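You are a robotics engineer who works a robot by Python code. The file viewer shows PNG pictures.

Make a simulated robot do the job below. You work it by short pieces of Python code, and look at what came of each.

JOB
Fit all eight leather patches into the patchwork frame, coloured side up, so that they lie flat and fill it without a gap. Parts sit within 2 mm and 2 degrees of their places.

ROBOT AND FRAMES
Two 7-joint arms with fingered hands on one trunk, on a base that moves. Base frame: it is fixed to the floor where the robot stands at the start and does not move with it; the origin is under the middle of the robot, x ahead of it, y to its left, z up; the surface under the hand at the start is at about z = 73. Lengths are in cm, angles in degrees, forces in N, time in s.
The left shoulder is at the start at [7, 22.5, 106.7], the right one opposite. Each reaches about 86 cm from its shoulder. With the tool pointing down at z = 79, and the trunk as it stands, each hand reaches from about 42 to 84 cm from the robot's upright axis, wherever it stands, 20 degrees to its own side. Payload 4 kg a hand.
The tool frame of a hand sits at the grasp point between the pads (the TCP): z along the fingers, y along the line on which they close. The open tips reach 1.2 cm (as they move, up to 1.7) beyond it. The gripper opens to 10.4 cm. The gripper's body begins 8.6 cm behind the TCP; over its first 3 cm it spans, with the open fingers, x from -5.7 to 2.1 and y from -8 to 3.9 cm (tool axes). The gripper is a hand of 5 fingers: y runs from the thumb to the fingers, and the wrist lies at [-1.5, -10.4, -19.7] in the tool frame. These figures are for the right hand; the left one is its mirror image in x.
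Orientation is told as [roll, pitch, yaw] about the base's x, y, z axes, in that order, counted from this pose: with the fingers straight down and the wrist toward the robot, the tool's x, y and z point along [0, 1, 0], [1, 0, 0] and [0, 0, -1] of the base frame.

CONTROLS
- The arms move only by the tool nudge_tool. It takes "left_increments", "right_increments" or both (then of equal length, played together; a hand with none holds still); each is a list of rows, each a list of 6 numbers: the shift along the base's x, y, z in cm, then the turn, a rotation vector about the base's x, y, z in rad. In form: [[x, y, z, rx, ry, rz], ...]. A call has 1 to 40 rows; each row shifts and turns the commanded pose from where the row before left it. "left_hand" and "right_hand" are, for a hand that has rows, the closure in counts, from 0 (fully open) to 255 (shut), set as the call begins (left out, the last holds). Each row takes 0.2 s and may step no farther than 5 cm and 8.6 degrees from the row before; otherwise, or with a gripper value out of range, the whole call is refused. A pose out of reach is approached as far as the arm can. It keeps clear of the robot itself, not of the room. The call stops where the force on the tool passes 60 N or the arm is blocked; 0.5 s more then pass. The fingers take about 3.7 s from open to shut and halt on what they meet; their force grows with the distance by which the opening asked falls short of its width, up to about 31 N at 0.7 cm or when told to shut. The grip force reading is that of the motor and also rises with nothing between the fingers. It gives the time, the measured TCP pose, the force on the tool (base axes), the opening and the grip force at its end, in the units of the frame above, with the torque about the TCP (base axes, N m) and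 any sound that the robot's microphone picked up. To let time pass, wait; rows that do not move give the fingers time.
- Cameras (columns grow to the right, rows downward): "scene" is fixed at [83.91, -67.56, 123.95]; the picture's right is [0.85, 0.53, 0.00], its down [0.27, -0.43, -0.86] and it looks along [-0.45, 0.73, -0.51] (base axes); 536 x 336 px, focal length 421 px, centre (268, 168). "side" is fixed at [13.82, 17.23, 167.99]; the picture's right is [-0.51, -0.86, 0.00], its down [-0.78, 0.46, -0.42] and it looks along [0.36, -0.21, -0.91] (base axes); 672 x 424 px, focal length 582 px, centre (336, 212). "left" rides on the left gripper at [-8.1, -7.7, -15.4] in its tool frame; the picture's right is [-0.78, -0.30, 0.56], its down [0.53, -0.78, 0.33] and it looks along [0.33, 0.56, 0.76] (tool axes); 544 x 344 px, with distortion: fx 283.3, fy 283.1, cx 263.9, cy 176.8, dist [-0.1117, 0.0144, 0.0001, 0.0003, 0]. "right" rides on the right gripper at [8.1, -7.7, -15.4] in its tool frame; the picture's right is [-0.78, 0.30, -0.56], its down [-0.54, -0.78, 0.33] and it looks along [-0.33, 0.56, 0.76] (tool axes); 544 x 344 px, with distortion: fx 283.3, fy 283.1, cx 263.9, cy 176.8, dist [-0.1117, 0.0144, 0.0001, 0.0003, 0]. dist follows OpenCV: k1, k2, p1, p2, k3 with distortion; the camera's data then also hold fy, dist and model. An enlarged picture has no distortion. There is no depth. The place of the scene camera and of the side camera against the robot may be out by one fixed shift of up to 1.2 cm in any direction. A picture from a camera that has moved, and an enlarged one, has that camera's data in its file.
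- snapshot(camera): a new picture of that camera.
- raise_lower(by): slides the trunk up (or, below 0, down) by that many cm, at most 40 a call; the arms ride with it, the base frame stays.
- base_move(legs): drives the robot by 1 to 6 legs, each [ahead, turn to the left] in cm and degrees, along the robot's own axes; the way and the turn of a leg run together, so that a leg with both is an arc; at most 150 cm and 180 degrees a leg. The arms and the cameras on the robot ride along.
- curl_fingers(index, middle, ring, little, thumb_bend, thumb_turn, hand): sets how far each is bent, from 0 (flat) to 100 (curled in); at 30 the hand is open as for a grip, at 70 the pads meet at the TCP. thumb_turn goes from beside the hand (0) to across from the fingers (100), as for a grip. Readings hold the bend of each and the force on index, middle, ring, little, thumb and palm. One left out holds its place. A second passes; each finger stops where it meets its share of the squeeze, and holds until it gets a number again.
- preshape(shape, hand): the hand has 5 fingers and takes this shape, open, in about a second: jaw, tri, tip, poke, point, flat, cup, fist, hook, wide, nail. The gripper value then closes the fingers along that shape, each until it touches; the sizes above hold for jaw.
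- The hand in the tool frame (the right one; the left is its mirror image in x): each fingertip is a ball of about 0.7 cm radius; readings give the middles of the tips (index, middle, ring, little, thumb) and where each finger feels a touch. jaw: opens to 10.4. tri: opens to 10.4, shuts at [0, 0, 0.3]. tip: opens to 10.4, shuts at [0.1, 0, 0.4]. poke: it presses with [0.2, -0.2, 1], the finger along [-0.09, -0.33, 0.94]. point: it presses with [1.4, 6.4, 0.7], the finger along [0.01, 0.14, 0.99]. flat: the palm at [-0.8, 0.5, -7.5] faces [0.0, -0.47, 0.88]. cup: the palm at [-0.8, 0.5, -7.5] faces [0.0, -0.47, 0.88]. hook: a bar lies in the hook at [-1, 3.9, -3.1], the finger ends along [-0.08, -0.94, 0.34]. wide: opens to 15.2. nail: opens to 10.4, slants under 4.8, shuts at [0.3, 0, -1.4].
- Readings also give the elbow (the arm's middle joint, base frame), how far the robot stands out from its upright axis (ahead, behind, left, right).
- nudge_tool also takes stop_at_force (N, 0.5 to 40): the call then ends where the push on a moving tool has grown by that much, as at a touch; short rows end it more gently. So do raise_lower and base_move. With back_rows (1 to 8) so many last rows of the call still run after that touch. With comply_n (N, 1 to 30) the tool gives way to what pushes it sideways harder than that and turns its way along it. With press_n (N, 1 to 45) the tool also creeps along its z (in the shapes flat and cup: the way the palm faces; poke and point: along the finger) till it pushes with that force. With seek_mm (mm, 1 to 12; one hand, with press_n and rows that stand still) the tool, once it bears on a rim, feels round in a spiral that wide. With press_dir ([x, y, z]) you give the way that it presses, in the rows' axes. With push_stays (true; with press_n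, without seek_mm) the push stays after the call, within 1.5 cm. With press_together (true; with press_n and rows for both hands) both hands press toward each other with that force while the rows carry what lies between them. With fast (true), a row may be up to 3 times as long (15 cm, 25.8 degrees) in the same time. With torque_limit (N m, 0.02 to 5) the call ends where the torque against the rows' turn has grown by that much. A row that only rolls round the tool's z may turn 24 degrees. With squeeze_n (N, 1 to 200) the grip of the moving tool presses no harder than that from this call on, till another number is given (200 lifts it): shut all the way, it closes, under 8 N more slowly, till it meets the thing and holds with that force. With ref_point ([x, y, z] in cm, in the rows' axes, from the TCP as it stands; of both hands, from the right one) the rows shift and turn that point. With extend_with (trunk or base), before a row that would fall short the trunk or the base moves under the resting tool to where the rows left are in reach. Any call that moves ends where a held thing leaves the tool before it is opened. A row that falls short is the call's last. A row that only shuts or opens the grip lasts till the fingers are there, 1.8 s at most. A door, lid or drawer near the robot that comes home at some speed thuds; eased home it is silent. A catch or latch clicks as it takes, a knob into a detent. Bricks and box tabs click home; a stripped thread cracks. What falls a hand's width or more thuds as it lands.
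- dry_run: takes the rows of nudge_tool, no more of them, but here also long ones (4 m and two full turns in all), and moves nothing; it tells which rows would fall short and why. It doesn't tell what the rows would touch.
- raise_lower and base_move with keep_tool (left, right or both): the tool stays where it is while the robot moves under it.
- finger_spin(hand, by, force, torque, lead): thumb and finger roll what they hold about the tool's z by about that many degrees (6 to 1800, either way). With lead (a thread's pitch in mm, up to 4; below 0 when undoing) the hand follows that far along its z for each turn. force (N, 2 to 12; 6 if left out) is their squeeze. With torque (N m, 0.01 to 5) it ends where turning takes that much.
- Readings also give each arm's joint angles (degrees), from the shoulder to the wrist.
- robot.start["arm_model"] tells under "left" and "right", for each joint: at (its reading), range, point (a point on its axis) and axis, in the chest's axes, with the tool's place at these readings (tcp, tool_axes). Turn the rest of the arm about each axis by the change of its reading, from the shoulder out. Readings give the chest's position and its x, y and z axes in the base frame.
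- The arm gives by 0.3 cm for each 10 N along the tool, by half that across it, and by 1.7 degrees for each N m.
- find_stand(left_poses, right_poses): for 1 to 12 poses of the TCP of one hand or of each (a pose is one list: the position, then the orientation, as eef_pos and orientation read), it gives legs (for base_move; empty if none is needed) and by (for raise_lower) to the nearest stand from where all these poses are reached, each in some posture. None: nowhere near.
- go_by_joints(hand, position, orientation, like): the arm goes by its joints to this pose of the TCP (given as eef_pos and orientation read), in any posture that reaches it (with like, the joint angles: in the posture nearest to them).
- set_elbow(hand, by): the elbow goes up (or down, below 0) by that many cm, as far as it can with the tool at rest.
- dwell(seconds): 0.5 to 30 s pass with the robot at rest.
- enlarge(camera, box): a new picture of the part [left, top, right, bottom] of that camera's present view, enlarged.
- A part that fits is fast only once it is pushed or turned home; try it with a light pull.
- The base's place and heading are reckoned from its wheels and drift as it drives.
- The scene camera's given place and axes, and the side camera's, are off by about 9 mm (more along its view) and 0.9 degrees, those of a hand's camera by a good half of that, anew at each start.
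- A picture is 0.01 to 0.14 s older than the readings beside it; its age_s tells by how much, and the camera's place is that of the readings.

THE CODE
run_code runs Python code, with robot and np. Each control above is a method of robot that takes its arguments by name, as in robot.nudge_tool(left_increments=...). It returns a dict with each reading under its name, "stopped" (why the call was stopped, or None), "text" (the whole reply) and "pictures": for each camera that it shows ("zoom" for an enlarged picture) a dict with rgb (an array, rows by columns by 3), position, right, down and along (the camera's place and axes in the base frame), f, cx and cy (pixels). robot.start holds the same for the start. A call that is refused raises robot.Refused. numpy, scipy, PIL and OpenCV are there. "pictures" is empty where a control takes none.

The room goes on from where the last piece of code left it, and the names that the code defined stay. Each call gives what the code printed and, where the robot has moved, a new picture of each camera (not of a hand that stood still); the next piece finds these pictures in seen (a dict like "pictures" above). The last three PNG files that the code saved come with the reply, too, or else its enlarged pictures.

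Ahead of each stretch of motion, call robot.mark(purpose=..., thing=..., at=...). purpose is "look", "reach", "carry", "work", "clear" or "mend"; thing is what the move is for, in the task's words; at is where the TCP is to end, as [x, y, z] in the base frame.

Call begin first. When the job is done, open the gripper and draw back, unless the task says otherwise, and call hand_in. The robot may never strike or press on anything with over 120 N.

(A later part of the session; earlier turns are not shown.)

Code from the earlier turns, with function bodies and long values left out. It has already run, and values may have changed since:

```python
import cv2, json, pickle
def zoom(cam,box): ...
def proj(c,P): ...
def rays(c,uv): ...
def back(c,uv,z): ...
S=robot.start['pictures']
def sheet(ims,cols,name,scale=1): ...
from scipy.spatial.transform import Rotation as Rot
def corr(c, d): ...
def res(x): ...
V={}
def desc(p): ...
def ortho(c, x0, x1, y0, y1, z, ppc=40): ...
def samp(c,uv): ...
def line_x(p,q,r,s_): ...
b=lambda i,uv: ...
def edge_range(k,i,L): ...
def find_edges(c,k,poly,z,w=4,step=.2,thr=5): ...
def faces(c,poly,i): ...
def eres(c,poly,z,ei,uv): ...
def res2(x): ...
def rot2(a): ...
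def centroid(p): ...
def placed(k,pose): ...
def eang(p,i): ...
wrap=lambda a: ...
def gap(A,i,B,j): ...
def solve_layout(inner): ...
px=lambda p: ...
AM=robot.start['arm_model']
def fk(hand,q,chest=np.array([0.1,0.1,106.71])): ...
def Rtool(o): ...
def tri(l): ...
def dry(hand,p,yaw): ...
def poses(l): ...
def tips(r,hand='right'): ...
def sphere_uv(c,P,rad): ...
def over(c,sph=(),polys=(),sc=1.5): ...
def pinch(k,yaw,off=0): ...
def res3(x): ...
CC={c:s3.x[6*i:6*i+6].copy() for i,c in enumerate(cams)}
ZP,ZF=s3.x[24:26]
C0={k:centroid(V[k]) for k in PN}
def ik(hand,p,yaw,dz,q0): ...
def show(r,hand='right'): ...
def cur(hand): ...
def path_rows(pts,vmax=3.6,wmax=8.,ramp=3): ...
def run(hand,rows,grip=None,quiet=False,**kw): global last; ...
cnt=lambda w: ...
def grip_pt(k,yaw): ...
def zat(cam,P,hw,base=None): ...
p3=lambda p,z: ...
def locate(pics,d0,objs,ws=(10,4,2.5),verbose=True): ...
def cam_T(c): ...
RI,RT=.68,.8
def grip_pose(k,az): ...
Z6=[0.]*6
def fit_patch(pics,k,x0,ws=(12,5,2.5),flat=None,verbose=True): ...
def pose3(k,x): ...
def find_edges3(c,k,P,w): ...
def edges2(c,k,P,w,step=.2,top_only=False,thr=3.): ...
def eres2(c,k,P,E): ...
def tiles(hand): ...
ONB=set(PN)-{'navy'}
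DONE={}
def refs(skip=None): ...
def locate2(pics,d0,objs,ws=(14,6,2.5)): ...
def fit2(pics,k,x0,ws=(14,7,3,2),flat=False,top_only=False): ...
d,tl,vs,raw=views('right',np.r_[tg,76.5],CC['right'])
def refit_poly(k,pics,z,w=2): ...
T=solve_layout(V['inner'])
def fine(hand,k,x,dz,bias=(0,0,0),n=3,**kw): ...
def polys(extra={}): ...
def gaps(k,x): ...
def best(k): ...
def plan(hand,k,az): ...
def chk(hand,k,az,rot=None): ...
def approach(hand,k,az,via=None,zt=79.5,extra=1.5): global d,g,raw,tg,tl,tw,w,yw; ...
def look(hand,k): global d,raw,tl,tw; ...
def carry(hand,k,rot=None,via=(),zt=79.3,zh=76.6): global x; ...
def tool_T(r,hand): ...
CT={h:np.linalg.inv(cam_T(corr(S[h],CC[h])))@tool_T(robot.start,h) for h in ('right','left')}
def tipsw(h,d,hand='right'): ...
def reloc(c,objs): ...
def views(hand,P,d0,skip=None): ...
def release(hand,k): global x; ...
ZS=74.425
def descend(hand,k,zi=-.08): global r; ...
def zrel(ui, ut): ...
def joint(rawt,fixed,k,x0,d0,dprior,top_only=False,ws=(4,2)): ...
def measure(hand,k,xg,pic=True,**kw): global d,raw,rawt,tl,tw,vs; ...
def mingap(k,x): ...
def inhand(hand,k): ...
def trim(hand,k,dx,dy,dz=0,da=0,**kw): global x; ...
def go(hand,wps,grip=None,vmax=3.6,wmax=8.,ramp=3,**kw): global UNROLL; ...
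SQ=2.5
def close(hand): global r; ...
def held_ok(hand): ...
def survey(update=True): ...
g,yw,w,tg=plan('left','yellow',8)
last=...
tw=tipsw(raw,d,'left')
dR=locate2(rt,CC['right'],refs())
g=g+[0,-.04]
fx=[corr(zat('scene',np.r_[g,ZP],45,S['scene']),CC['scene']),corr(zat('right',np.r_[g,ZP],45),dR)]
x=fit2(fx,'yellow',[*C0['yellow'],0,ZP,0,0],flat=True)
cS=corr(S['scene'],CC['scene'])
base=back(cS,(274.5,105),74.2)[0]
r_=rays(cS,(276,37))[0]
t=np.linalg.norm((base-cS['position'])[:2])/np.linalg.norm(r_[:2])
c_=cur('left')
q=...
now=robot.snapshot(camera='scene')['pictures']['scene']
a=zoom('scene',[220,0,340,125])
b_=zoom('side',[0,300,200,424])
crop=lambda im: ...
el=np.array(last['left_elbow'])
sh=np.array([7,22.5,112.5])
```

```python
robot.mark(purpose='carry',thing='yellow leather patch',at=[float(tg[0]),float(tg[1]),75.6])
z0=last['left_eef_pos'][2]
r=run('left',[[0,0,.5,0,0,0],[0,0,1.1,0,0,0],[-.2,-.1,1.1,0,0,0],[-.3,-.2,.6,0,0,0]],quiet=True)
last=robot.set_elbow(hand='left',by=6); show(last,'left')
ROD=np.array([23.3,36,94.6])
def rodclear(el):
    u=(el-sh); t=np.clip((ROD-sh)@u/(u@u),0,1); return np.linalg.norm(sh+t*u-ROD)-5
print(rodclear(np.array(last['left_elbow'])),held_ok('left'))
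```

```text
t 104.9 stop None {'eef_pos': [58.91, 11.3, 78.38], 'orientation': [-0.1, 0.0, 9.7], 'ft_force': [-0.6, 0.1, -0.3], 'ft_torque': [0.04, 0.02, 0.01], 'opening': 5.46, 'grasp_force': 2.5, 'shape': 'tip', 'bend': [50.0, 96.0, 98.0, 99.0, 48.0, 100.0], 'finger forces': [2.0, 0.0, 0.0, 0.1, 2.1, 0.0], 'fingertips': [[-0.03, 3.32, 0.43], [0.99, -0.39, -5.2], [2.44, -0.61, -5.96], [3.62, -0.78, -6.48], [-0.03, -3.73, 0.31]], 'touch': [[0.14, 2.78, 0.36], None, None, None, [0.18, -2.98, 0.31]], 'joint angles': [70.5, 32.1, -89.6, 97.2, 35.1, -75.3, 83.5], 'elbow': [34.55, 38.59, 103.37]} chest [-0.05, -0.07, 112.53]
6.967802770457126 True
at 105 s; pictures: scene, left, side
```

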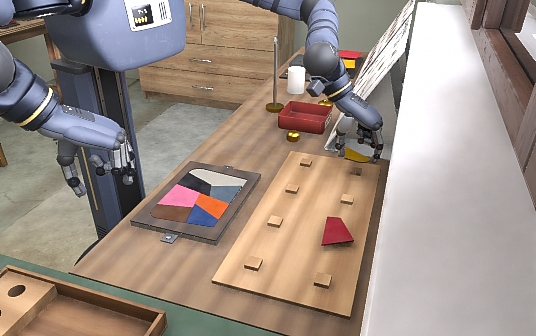

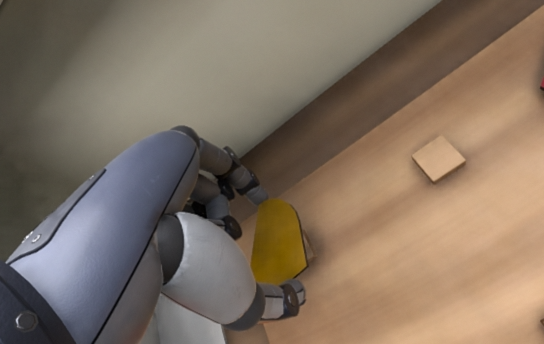

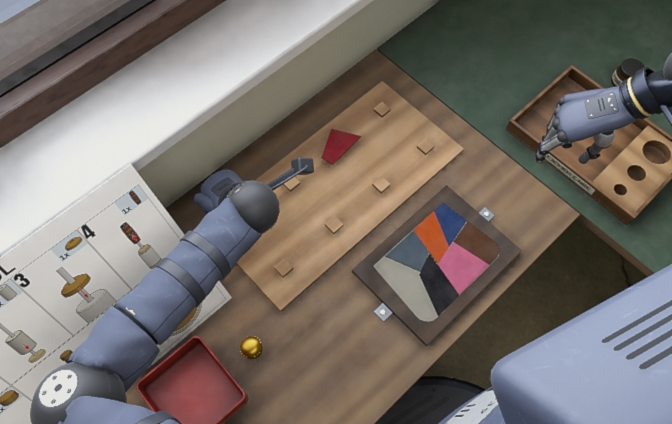

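```python
def measure(hand,k,xg,pic=True,**kw):
    global d,tl,vs,raw,tw,rawt,dR
    P=np.r_[xg[:2],xg[3]]; rawt=tiles(hand); raw=rawt[0]; d=locate2(rawt,CC[hand],refs(k)); hv=zat(hand,P,110)
    fx=[reloc(corr(zat(c,P,hw,S[c]),CC[c]),refs(k)) for c,hw in (('side',56),('scene',45))]
    x=fit2([corr(c,d) for c in rawt]+fx,k,xg,**kw); kw['ws']=(3,2); xb=fit2(fx,k,x,**kw)
    x,d=joint(rawt,fx,k,x,d,CC[hand],kw.get('top_only',False))
    tl=[corr(c,d) for c in rawt]; vs=[corr(hv,d)]+fx
    tw=tipsw(raw,d,hand); print('tips',tw.round(2).tolist(),'rod',rodclear(np.array(last['left_elbow'])).round(1))
    if pic: sheet([over(c,[(tw[0],RI),(tw[1],RT)],[pose3(k,x)],1.) for c in vs]+[c['rgb'] for c in vs],3,'t.png',.8)
    return x
c_=cur('left'); rot=T['yellow'][2]+.2; tg=T['yellow'][:2]+rot2(rot)@np.array([.56,-.13])
r=go('left',[[*tg,79,c_[3]+rot],[*tg,76.5,c_[3]+rot]],vmax=3,ramp=4)
x=measure('left','yellow',np.r_[T['yellow'],76.35,0,0],ws=(24,14,7,3,2)); inhand('left','yellow')
B=best('yellow'); print(B,gaps('yellow',T['yellow']+B),zrel(ZF,ZS-.3))
```

```text
t 110.6 stop None {'eef_pos': [29.88, -7.53, 76.62], 'orientation': [0.1, 0.1, -159.9], 'ft_force': [-0.6, 0.4, -0.4], 'ft_torque': [-0.01, 0.02, -0.05], 'opening': 5.46, 'grasp_force': 2.7, 'shape': 'tip', 'bend': [50.0, 96.0, 98.0, 99.0, 48.0, 100.0], 'finger forces': [2.1, 0.0, 0.0, 0.0, 2.2, 0.0], 'fingertips': [[-0.03, 3.32, 0.43], [0.99, -0.39, -5.2], [2.44, -0.61, -5.96], [3.62, -0.78, -6.48], [-0.03, -3.73, 0.31]], 'touch': [[0.09, 2.78, 0.4], None, None, None, [0.18, -3.11, 0.29]], 'joint angles': [74.4, 7.5, -101.9, 94.7, 110.5, -67.8, -80.7], 'elbow': [38.82, 24.79, 103.25]} chest [-0.05, -0.05, 112.53]
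["left joints allow a turn about the tool's z of: [120.0, -160.0]"]
locate [-0.62 -0.2   0.45  0.48  0.23 -0.21] n 218 med 0.2 inl 0.86
reloc px [-0.07  0.16] 115; reloc px [-0.14  0.17] 410; fit yellow [30.676, -7.557, -169.974, 76.477, -0.319, 0.061] n 230 med 0.11 inl 0.94 | off target [0.237, 0.095, -0.013, 2.052]
fit yellow [30.656, -7.558, -169.764, 76.481, -0.265, 0.214] n 135 med 0.08 inl 0.96 | off target [0.217, 0.094, 0.196, 2.056]
JOINT yellow [30.66, -7.556, -169.883, 76.478, -0.227, 0.064] n 440 med 0.12 | off target [0.222, 0.096, 0.078, 2.053]
tips [[26.86, -8.7, 76.33], [33.48, -6.27, 76.47]] rod 12.5
fit yellow [30.675, -7.527, -169.696, 76.53, 0.05, -0.422] n 101 med 0.11 inl 0.9 | off target [0.236, 0.125, 0.265, 2.105]
INHAND [ 0.181 -0.665  0.244] -9.84 hand [29.987 -7.587 76.773] -159.85
[ 0.01346972 -0.02210634 -0.20625793] [('frame3', [0.09, 0.09]), ('frame2', [0.08, 0.084]), ('red?', [0.089, 0.067]), ('black', [0.073, 0.076])] -1.0992783200378398
at 111 s; pictures: scene, left, side, t.png
```

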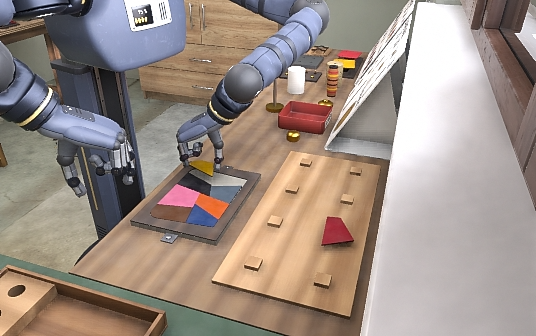

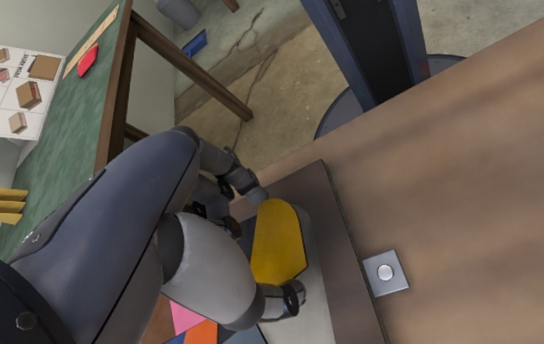

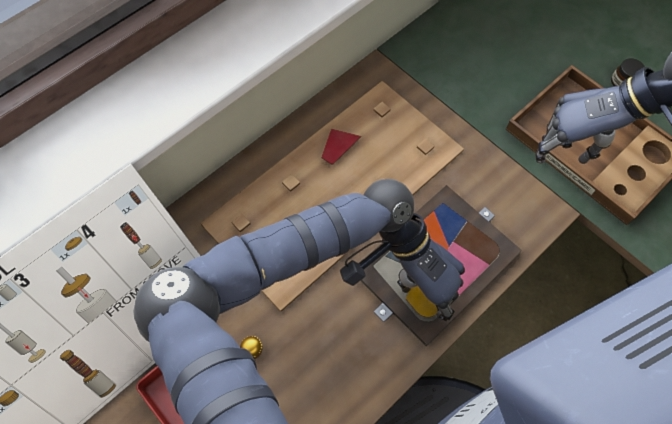

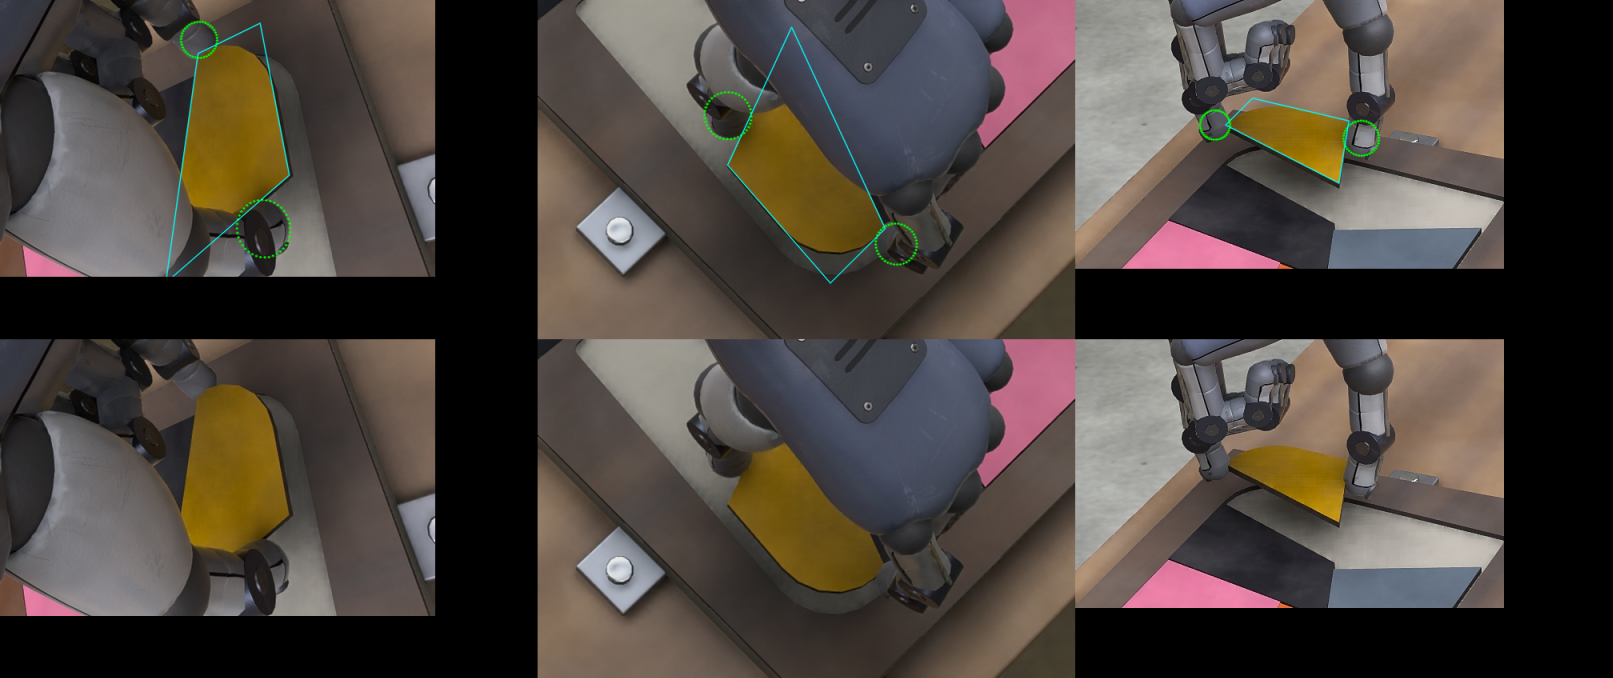

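```python
CC['left']=np.array([-.5,-.38,.48,.28,.04,-.1])
B=np.array([.015,-.005,x[2]-T['yellow'][2]])
xg=fine('left','yellow',x,-1.0,bias=B); x=measure('left','yellow',xg); inhand('left','yellow'); print(gaps('yellow',x))
```

```text
step [-0.207 -0.101] -1.0 0.0
111.6 [29.75, -7.66, 75.55] [0.1, 0.1, -159.9] [2.2, 0.1, 0.0, 0.0, 2.2, 0.1] [[0.11, 2.84, 0.41], None, None, None, [0.18, -3.07, 0.31]] [-1.0, 0.4, -0.7]
locate [-0.63 -0.18  0.44  0.32  0.26 -0.26] n 213 med 0.23 inl 0.8
reloc px [-0.05  0.17] 103; reloc px [-0.09  0.18] 487; fit yellow [30.524, -7.663, -169.85, 75.51, -0.239, 0.115] n 221 med 0.15 inl 0.92 | off target [0.085, -0.011, 0.11, 1.085]
fit yellow [30.514, -7.658, -169.754, 75.509, -0.071, 0.139] n 126 med 0.08 inl 0.94 | off target [0.075, -0.006, 0.207, 1.084]
JOINT yellow [30.519, -7.662, -169.815, 75.511, -0.172, 0.107] n 418 med 0.15 | off target [0.08, -0.01, 0.145, 1.086]
tips [[26.72, -8.81, 75.37], [33.34, -6.38, 75.5]] rod 12.2
fit yellow [30.543, -7.602, -169.526, 75.616, 0.422, -0.438] n 100 med 0.1 inl 0.93 | off target [0.104, 0.049, 0.435, 1.191]
INHAND [ 0.154 -0.687  0.189] -9.69 hand [29.845 -7.696 75.804] -159.83
[('frame3', [0.108, 0.077]), ('frame2', [0.15, 0.137]), ('red?', [-0.0, 0.011]), ('black', [0.125, 0.081])]
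at 112 s; pictures: scene, left, side, t.png
```

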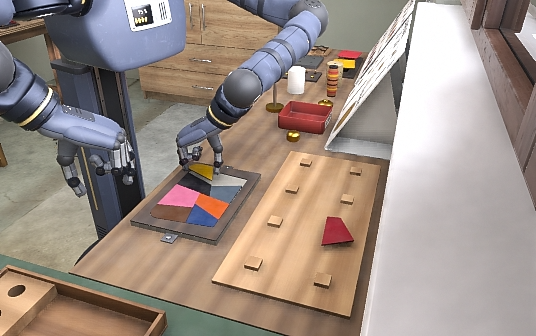

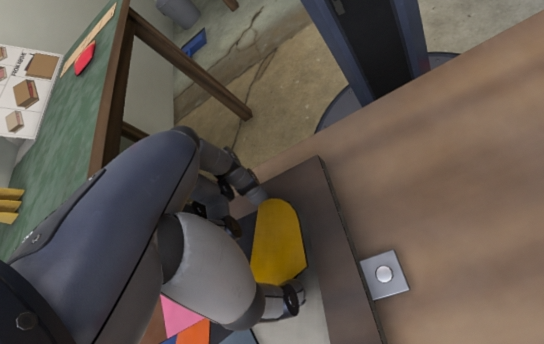

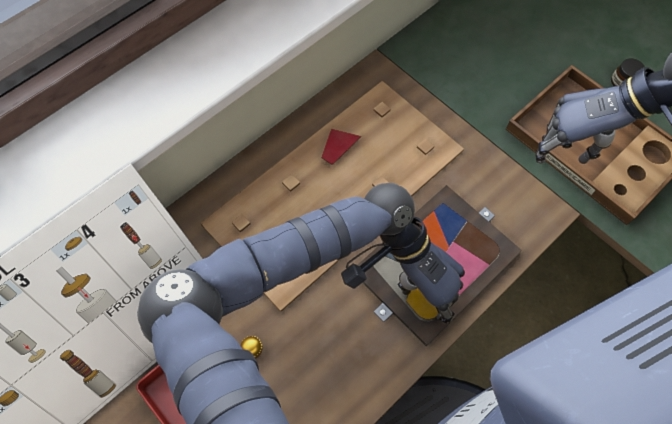

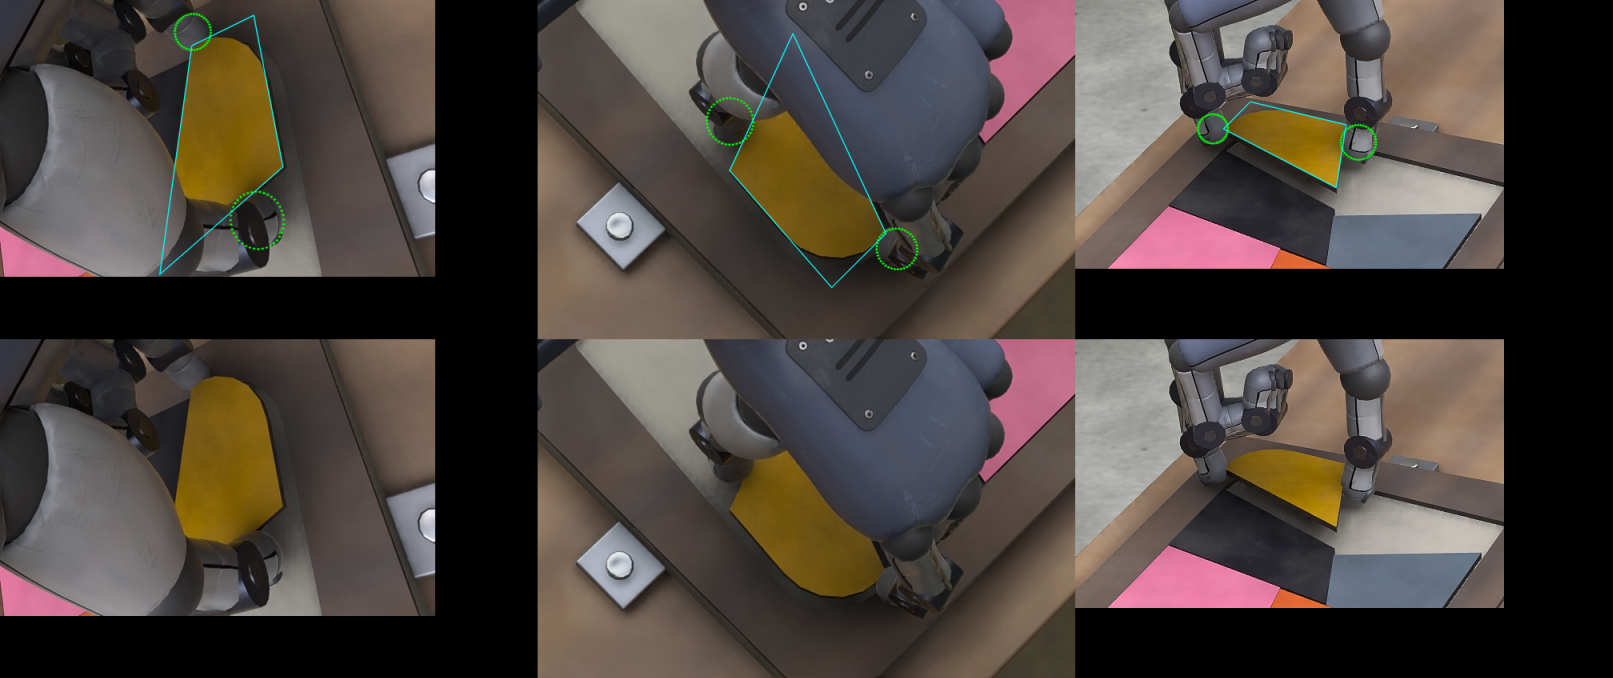

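```python
trim('left','yellow',-.07,0,-.1,0)
e=x[:3]-T['yellow']
if mingap('yellow',x)>.04 and e[0]<.04:
    release('left','yellow')
```

```text
112.4 [29.7, -7.72, 75.58] [73.2, 7.1, -102.5, 94.0, 109.5, -67.1, -81.0] [2.1, 0.0, 0.1, 0.1, 2.1, 0.1]
locate [-0.56 -0.11  0.4   0.56  0.2  -0.23] n 222 med 0.22 inl 0.87
reloc px [-0.03  0.19] 103; reloc px [-0.19  0.18] 493; fit yellow [30.426, -7.669, -169.801, 75.395, -0.34, 0.179] n 227 med 0.18 inl 0.93 | off target [-0.013, -0.017, 0.16, 0.97]
fit yellow [30.406, -7.664, -169.643, 75.397, -0.049, 0.212] n 132 med 0.12 inl 0.95 | off target [-0.033, -0.012, 0.318, 0.972]
JOINT yellow [30.41, -7.667, -169.726, 75.399, -0.147, 0.15] n 434 med 0.17 | off target [-0.029, -0.015, 0.235, 0.974]
tips [[26.61, -8.82, 75.26], [33.22, -6.38, 75.39]] rod 12.1
fit yellow [30.434, -7.604, -169.49, 75.509, 0.432, -0.424] n 99 med 0.11 inl 0.92 | off target [-0.005, 0.047, 0.47, 1.084]
INHAND [ 0.152 -0.689  0.185] -9.68 hand [29.734 -7.7   75.694] -159.81
[('frame3', [0.105, 0.065]), ('frame2', [0.043, 0.026]), ('red?', [0.087, 0.107]), ('black', [0.109, 0.053])]
at 112 s; pictures: scene, side, t.png
```

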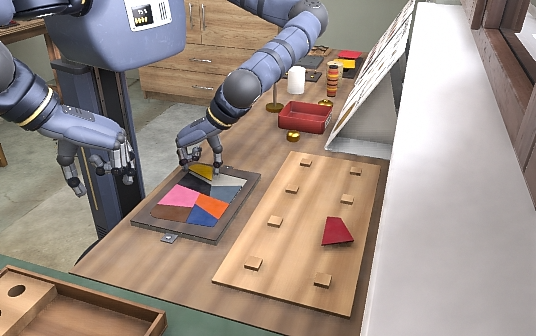

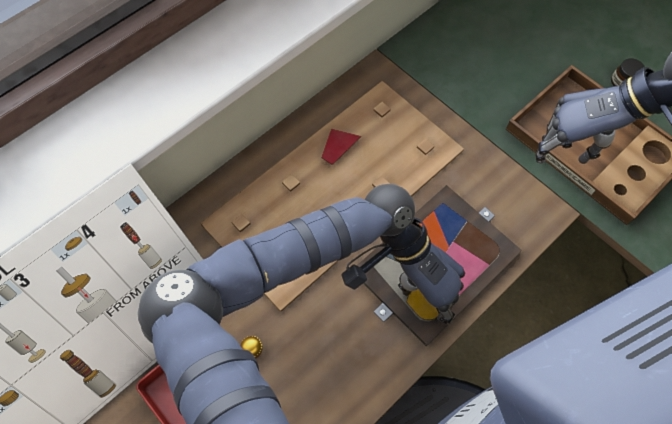

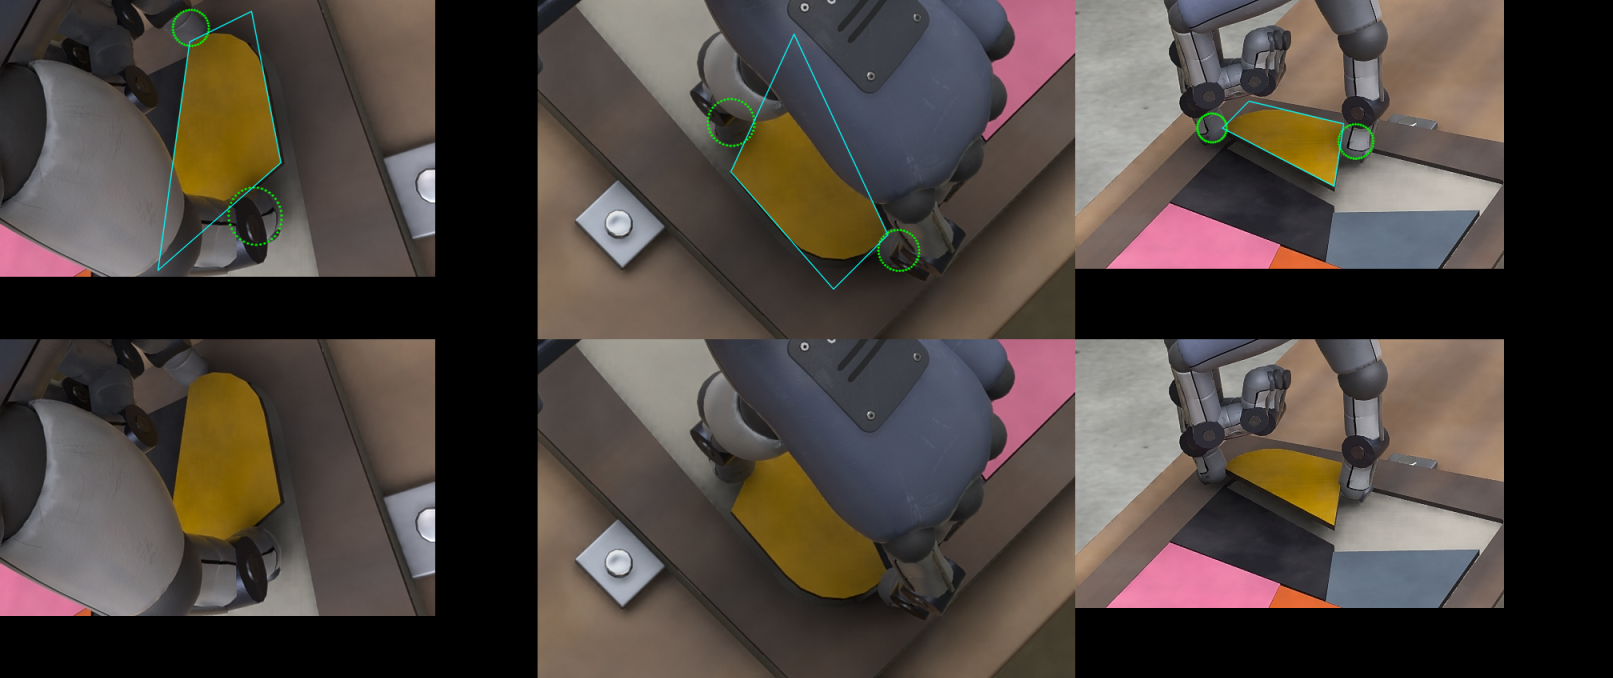

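```python
trim('left','yellow',.025,.015,0,0)
e=x[:3]-T['yellow']
if mingap('yellow',x)>.035 and e[0]<.05:
    release('left','yellow')
```

```text
112.9 [29.91, -7.66, 75.43] [73.2, 7.1, -102.5, 93.9, 109.5, -67.2, -81.2] [2.1, 0.0, 0.1, 0.1, 2.1, 0.0]
locate [-0.51 -0.26  0.36  0.16  0.27 -0.27] n 218 med 0.18 inl 0.89
reloc px [-0.06  0.21] 100; reloc px [-0.18  0.18] 496; fit yellow [30.438, -7.657, -169.946, 75.369, 0.009, -0.007] n 214 med 0.1 inl 0.87 | off target [-0.001, -0.005, 0.015, 0.944]
fit yellow [30.434, -7.664, -169.933, 75.376, -0.026, -0.029] n 130 med 0.09 inl 0.95 | off target [-0.005, -0.012, 0.028, 0.951]
JOINT yellow [30.458, -7.66, -169.932, 75.367, -0.125, 0.088] n 433 med 0.16 | off target [0.019, -0.008, 0.029, 0.942]
tips [[26.67, -8.81, 75.21], [33.29, -6.37, 75.36]] rod 12.1
fit yellow [30.463, -7.636, -170.194, 75.405, 0.085, 0.436] n 99 med 0.11 inl 0.89 | off target [0.024, 0.015, -0.233, 0.98]
INHAND [ 0.178 -0.646  0.256] -10.45 hand [29.795 -7.695 75.659] -159.75
[('frame3', [0.091, 0.07]), ('frame2', [0.09, 0.082]), ('red?', [0.059, 0.06]), ('black', [0.107, 0.078])]
114.2 6.9 [0.1, 0.0, 0.0, 0.1, 0.0, 0.1] []
locate [-0.51 -0.23  0.34  0.27  0.27 -0.26] n 266 med 0.23 inl 0.88
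reloc px [-0.01  0.16] 103; reloc px [-0.22  0.11] 582; fit yellow [30.484, -7.705, -169.583, 74.411, -0.27, 0.162] n 210 med 0.13 inl 0.95 | off target [0.045, -0.053, 0.378, -0.014]
fit yellow [30.476, -7.705, -169.508, 74.415, -0.102, 0.122] n 115 med 0.07 inl 0.99 | off target [0.037, -0.053, 0.453, -0.01]
JOINT yellow [30.481, -7.707, -169.552, 74.414, -0.236, 0.158] n 466 med 0.15 | off target [0.042, -0.055, 0.409, -0.011]
tips [[26.0, -9.22, 75.22], [33.78, -6.15, 75.33]] rod 12.1
shift in drop [ 0.024 -0.047  0.381]
[('frame3', [0.164, 0.109]), ('frame2', [0.105, 0.08]), ('red?', [0.036, 0.073]), ('black', [0.096, 0.017])]
at 114 s; pictures: scene, left, side, t.png
```

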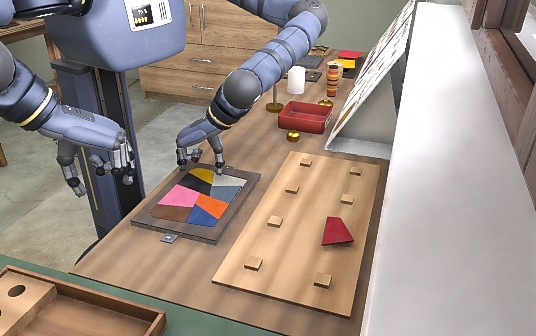

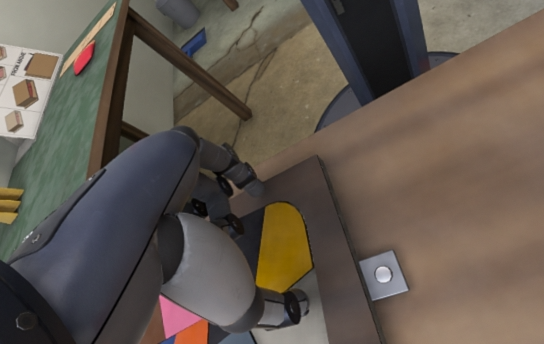

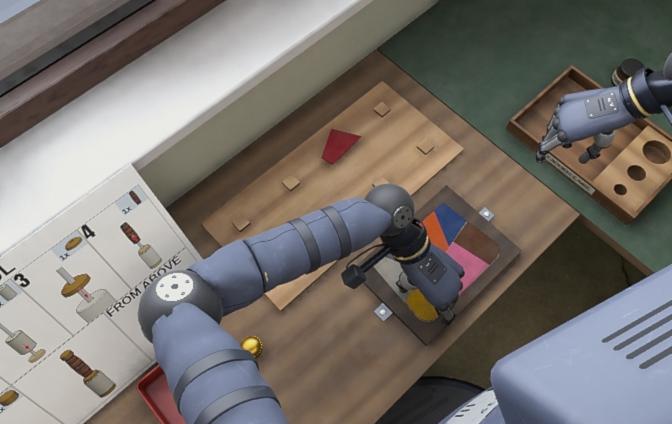

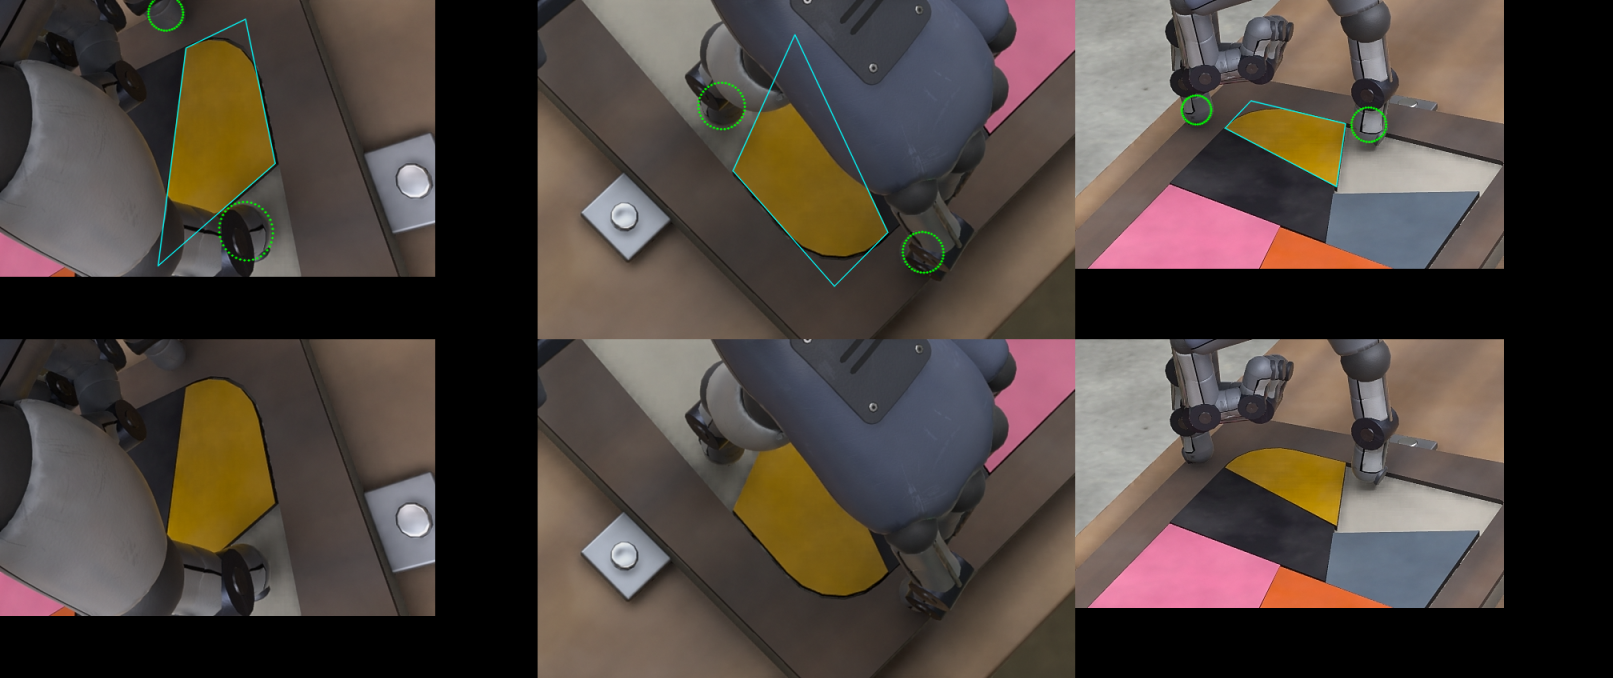

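```python
DONE['yellow']=np.r_[x[:3],ZS,0,0]; Q=placed('yellow',x[:3]); u=Q[3]-Q[2]; u/=np.linalg.norm(u); n=np.array([-u[1],u[0]])
ax=np.r_[rot2(-160)[:,1],0]*np.radians(-3); Rr=Rot.from_rotvec(ax).as_matrix()
tcp=(cam_T(corr(raw,d))@CT['left'])[:3,3]; tt=tcp+Rr@(tw[1]-tcp); dirn=rot2(188)[:,0]
L=((tt[:2]-Q[2])@n-.42)/(-dirn@n); dd=np.r_[L*dirn,75.08-tt[2]]; print(n,dd,(tt[:2]+dd[:2]-Q[2])@u,tcp+Rr@(tw[0]-tcp)+dd)
robot.mark(purpose='work',thing='yellow leather patch',at=[float(v) for v in np.array(last['left_eef_pos'])+dd])
r=run('left',[[float(dd[0]*a),float(dd[1]*a),float(dd[2]*b),*map(float,ax*b)] for a,b in zip([.2,.3,.25,.15,.1],[.5,.5,0,0,0])],quiet=True); print(r['left_finger forces'],r.get('left_touch'))
UNROLL=list(-ax)
x=measure('left','yellow',x,top_only=True,ws=(12,6,3,2)); print(gaps('yellow',x))
c=corr(zat('scene',tw[1],20,S['scene']),CC['scene']); c2=corr(zat('side',tw[1],25,S['side']),CC['side'])
sheet([over(c,[(tw[1],RT)],[pose3('yellow',x)],1),over(c2,[(tw[1],RT)],[pose3('yellow',x)],1)],2,'t.png')
```

```text
[0.83549541 0.54949743] [-0.88418748 -0.12426445 -0.02624077] 1.2814589630780309 [25.09687676 -9.35443603 75.41053544]
[0.0, 0.0, 0.0, 0.1, 0.0, 0.1] None
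locate [-0.55 -0.11  0.46  0.31  0.22 -0.14] n 228 med 0.28 inl 0.85
reloc px [0.06 0.13] 111; reloc px [-0.22  0.12] 583; fit yellow [30.451, -7.706, -169.406, 74.41, -0.22, 0.163] n 179 med 0.08 inl 0.98 | off target [0.012, -0.054, 0.555, -0.015]
fit yellow [30.453, -7.71, -169.333, 74.415, -0.079, 0.186] n 104 med 0.05 inl 0.99 | off target [0.014, -0.058, 0.628, -0.01]
JOINT yellow [30.449, -7.707, -169.387, 74.412, -0.209, 0.165] n 396 med 0.13 | off target [0.01, -0.055, 0.574, -0.013]
tips [[25.11, -9.33, 75.45], [32.9, -6.27, 75.08]] rod 11.7
[('frame3', [0.171, 0.1]), ('frame2', [0.074, 0.041]), ('red?', [0.051, 0.104]), ('black', [0.104, 0.002])]
at 116 s; pictures: scene, left, side, t.png
```

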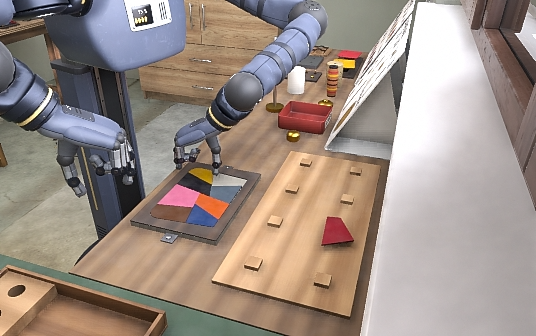

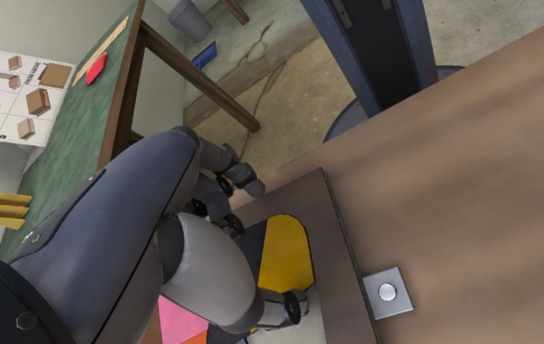

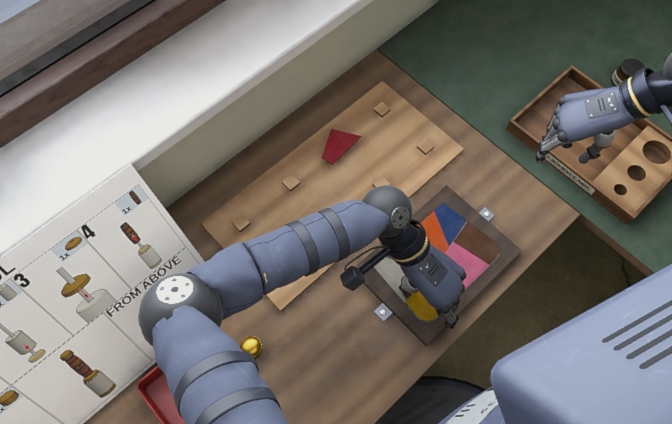

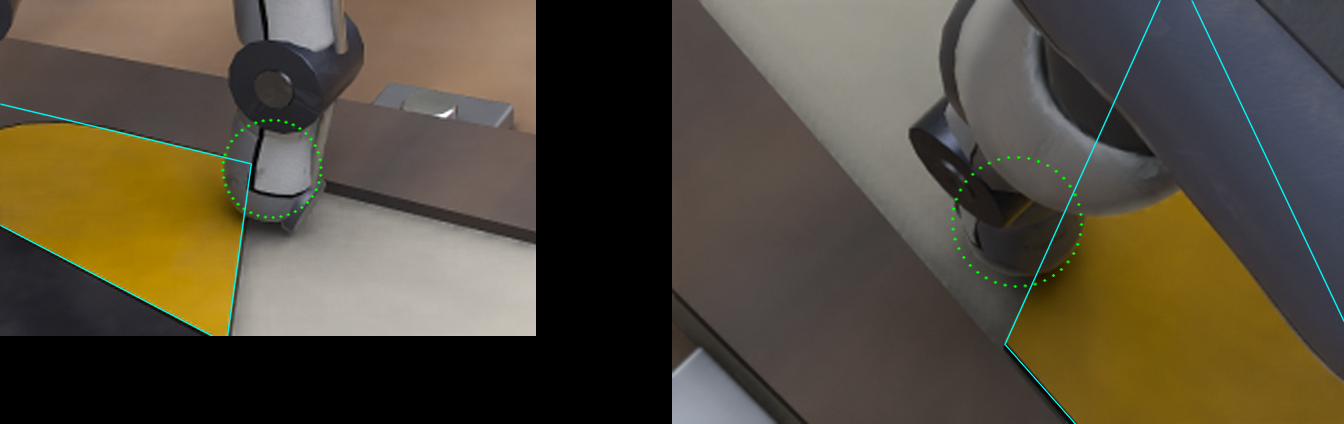

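```python
r=run('left',[[-.05,.02,0,0,0,0],[-.035,.015,0,0,0,0]],quiet=True); print(r['left_finger forces'],r.get('left_touch'))
x=measure('left','yellow',x,top_only=True,ws=(12,6,3,2)); print(gaps('yellow',x))
DONE['yellow']=np.r_[x[:3],ZS,0,0]; B=best('red'); print(B,gaps('red',T['red']+B))
g,yw,w,tg=plan('left','red',-57); print(g,yw,w,tg)
def elbow_path(wps):
    q=np.array(last['left_joint angles'],float); c_=cur('left'); out=[]
    for a in path_rows([c_]+wps):
        c_=c_+[*a[:3],np.degrees(a[5])]; Rt=Rtool([0,0,c_[3]])
        for _ in range(4):
            t_,R,pts,axs=fk('left',q,np.array([0,0,112.5])); J=np.r_[np.cross(axs,t_-pts).T,axs.T*20]
            q=q+np.degrees(np.linalg.pinv(J)@np.r_[c_[:3]-t_,20*Rot.from_matrix(Rt@R.T).as_rotvec()])
        out.append((rodclear(pts[3]).round(1).item(),pts[3].round().tolist(),pts[5].round().tolist()))
    return out
c_=cur('left')
for o_ in elbow_path([[c_[0]+.2,c_[1],79.5,c_[3]],[*g,79.5,yw],[*g,76.9,yw]])[::3]: print(o_)
```

```text
[0.0, 0.1, 0.1, 0.1, 0.1, 0.1] None
locate [-0.68 -0.16  0.57  0.34  0.18 -0.21] n 229 med 0.24 inl 0.85
reloc px [-0.    0.16] 105; reloc px [-0.21  0.15] 585; fit yellow [30.373, -7.701, -169.417, 74.415, -0.224, 0.079] n 182 med 0.08 inl 0.95 | off target [-0.066, -0.049, 0.544, -0.01]
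fit yellow [30.368, -7.7, -169.325, 74.416, -0.061, 0.107] n 104 med 0.06 inl 0.97 | off target [-0.071, -0.049, 0.635, -0.009]
JOINT yellow [30.37, -7.702, -169.401, 74.416, -0.204, 0.074] n 400 med 0.14 | off target [-0.069, -0.05, 0.56, -0.009]
tips [[25.0, -9.29, 75.42], [32.78, -6.22, 75.07]] rod 11.7
[('frame3', [0.154, 0.085]), ('frame2', [-0.001, -0.034]), ('red?', [0.115, 0.166]), ('black', [0.094, -0.005])]
[-0.01228549 -0.03624274  0.24552831] [('frame0', [0.095, 0.088]), ('frame3', [0.123, 0.087]), ('grey', [0.124, 0.118]), ('yellow', [0.093, 0.12]), ('black', [0.105, 0.102])]
[ 63.45279208 -10.6682958 ] -57.19024977930155 7.216526210093224 [37.0217234  -6.71600644]
(12.5, [39.0, 25.0, 103.0], [39.0, -5.0, 96.0])
(12.3, [39.0, 27.0, 105.0], [44.0, -3.0, 99.0])
(12.3, [39.0, 28.0, 106.0], [49.0, -0.0, 99.0])
(13.2, [39.0, 27.0, 107.0], [53.0, 1.0, 99.0])
(14.8, [40.0, 24.0, 108.0], [57.0, -0.0, 99.0])
(15.6, [39.0, 21.0, 107.0], [59.0, -1.0, 97.0])
at 116 s; pictures: scene, side, t.png
```

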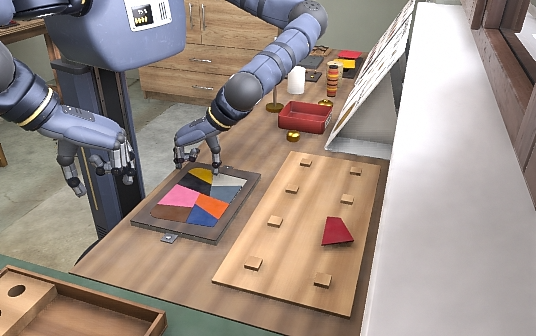

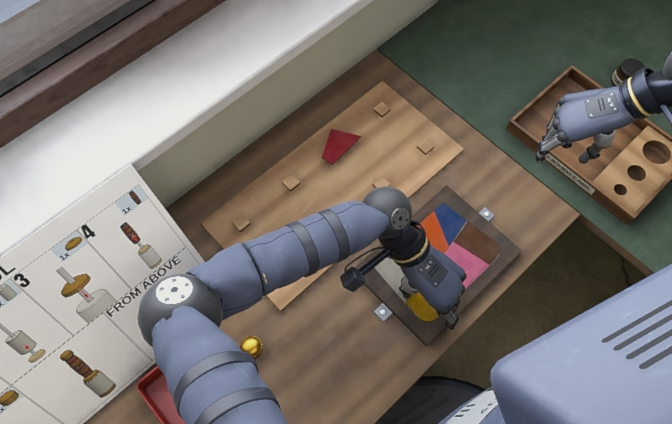

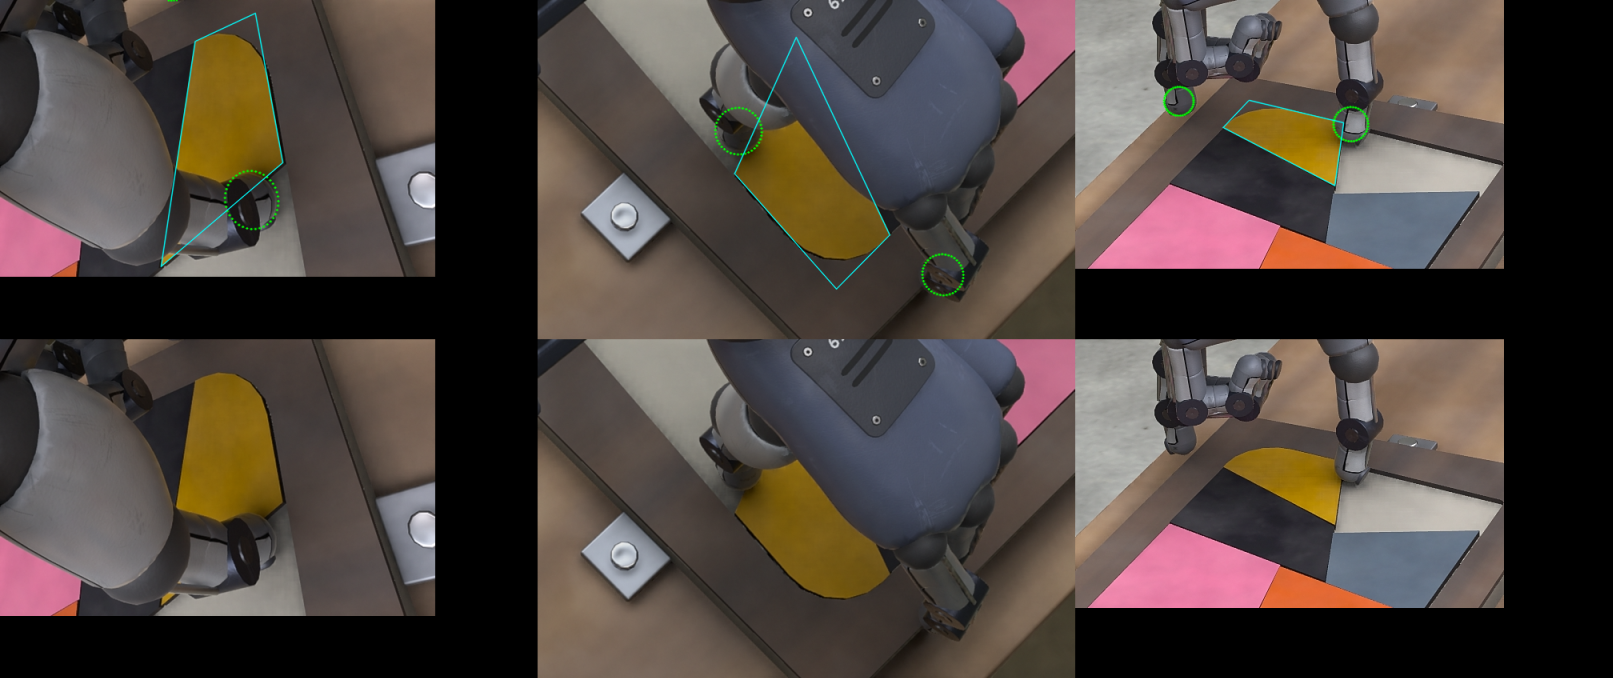

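```python
c_=cur('left')
approach('left','red',-57,via=[[c_[0]+.3,c_[1],79.5,c_[3]]])
sp=[(tw[0],RI),(tw[1],RT)]; print(rodclear(np.array(last['left_elbow'])))
sheet([over(corr(zat('left',np.r_[g,ZP+1],130),d),sp,[p3(V['red'],ZP)],1.2),over(corr(zat('scene',np.r_[g,ZP+1],45,S['scene']),CC['scene']),sp,[p3(V['red'],ZP)],1.2)],2,'t.png')
o=survey(False)
```

```text
t 120.1 stop None {'eef_pos': [63.32, -10.75, 76.87], 'orientation': [-0.2, 0.2, -57.2], 'ft_force': [0.0, -0.1, 0.7], 'ft_torque': [0.05, 0.01, 0.0], 'opening': 8.76, 'grasp_force': 0.1, 'shape': 'tip', 'bend': [36.0, 93.0, 95.0, 96.0, 37.0, 98.0], 'finger forces': [0.0, 0.0, 0.1, 0.0, 0.0, 0.0], 'fingertips': [[0.04, 5.06, 0.46], [0.91, -0.39, -4.67], [2.46, -0.63, -5.5], [3.57, -0.81, -6.24], [-0.02, -5.21, 0.3]], 'joint angles': [80.8, 0.3, -107.2, 51.7, 98.9, -34.3, -8.5], 'elbow': [39.28, 20.68, 106.69]} chest [-0.04, 0.12, 112.48]
["left joints allow a turn about the tool's z of: [30.0, 0.0]"]
locate [-0.46 -0.33  0.52  0.26  0.07 -0.16] n 135 med 0.07 inl 1.0
tips [[66.09, -14.99, 76.54], [60.48, -6.39, 76.75]] off [-0.17 -0.02] 0.33
15.699749177575558
fit navy [40.128, -20.12, -74.476, 74.424, 0.055, 0.032] n 167 med 0.1 inl 0.8 | off target [0.002, 0.0, 0.504, -0.001]
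fit brown [34.25, -22.112, -140.039, 74.443, 0.677, 0.222] n 179 med 0.06 inl 1.0 | off target [0.006, -0.006, -0.116, 0.018]
fit pink [32.284, -17.062, 30.001, 74.43, -0.022, -0.118] n 252 med 0.13 inl 1.0 | off target [0.003, -0.032, -0.064, 0.005]
fit orange [39.415, -16.039, 120.43, 74.428, 0.028, -0.051] n 224 med 0.1 inl 1.0 | off target [0.012, -0.09, 0.415, 0.003]
fit grey [38.95, -11.109, 65.186, 74.443, -0.452, -0.13] n 214 med 0.17 inl 0.99 | off target [-0.067, -0.132, 0.163, 0.018]
fit black [31.718, -11.754, -40.129, 74.497, 0.206, -0.303] n 170 med 0.18 inl 0.91 | off target [-0.015, -0.073, -0.157, 0.072]
fit yellow [30.36, -7.708, -169.491, 74.426, -0.125, 0.018] n 158 med 0.06 inl 1.0 | off target [-0.079, -0.056, 0.47, 0.001]
at 120 s; pictures: scene, left, side, t.png
```

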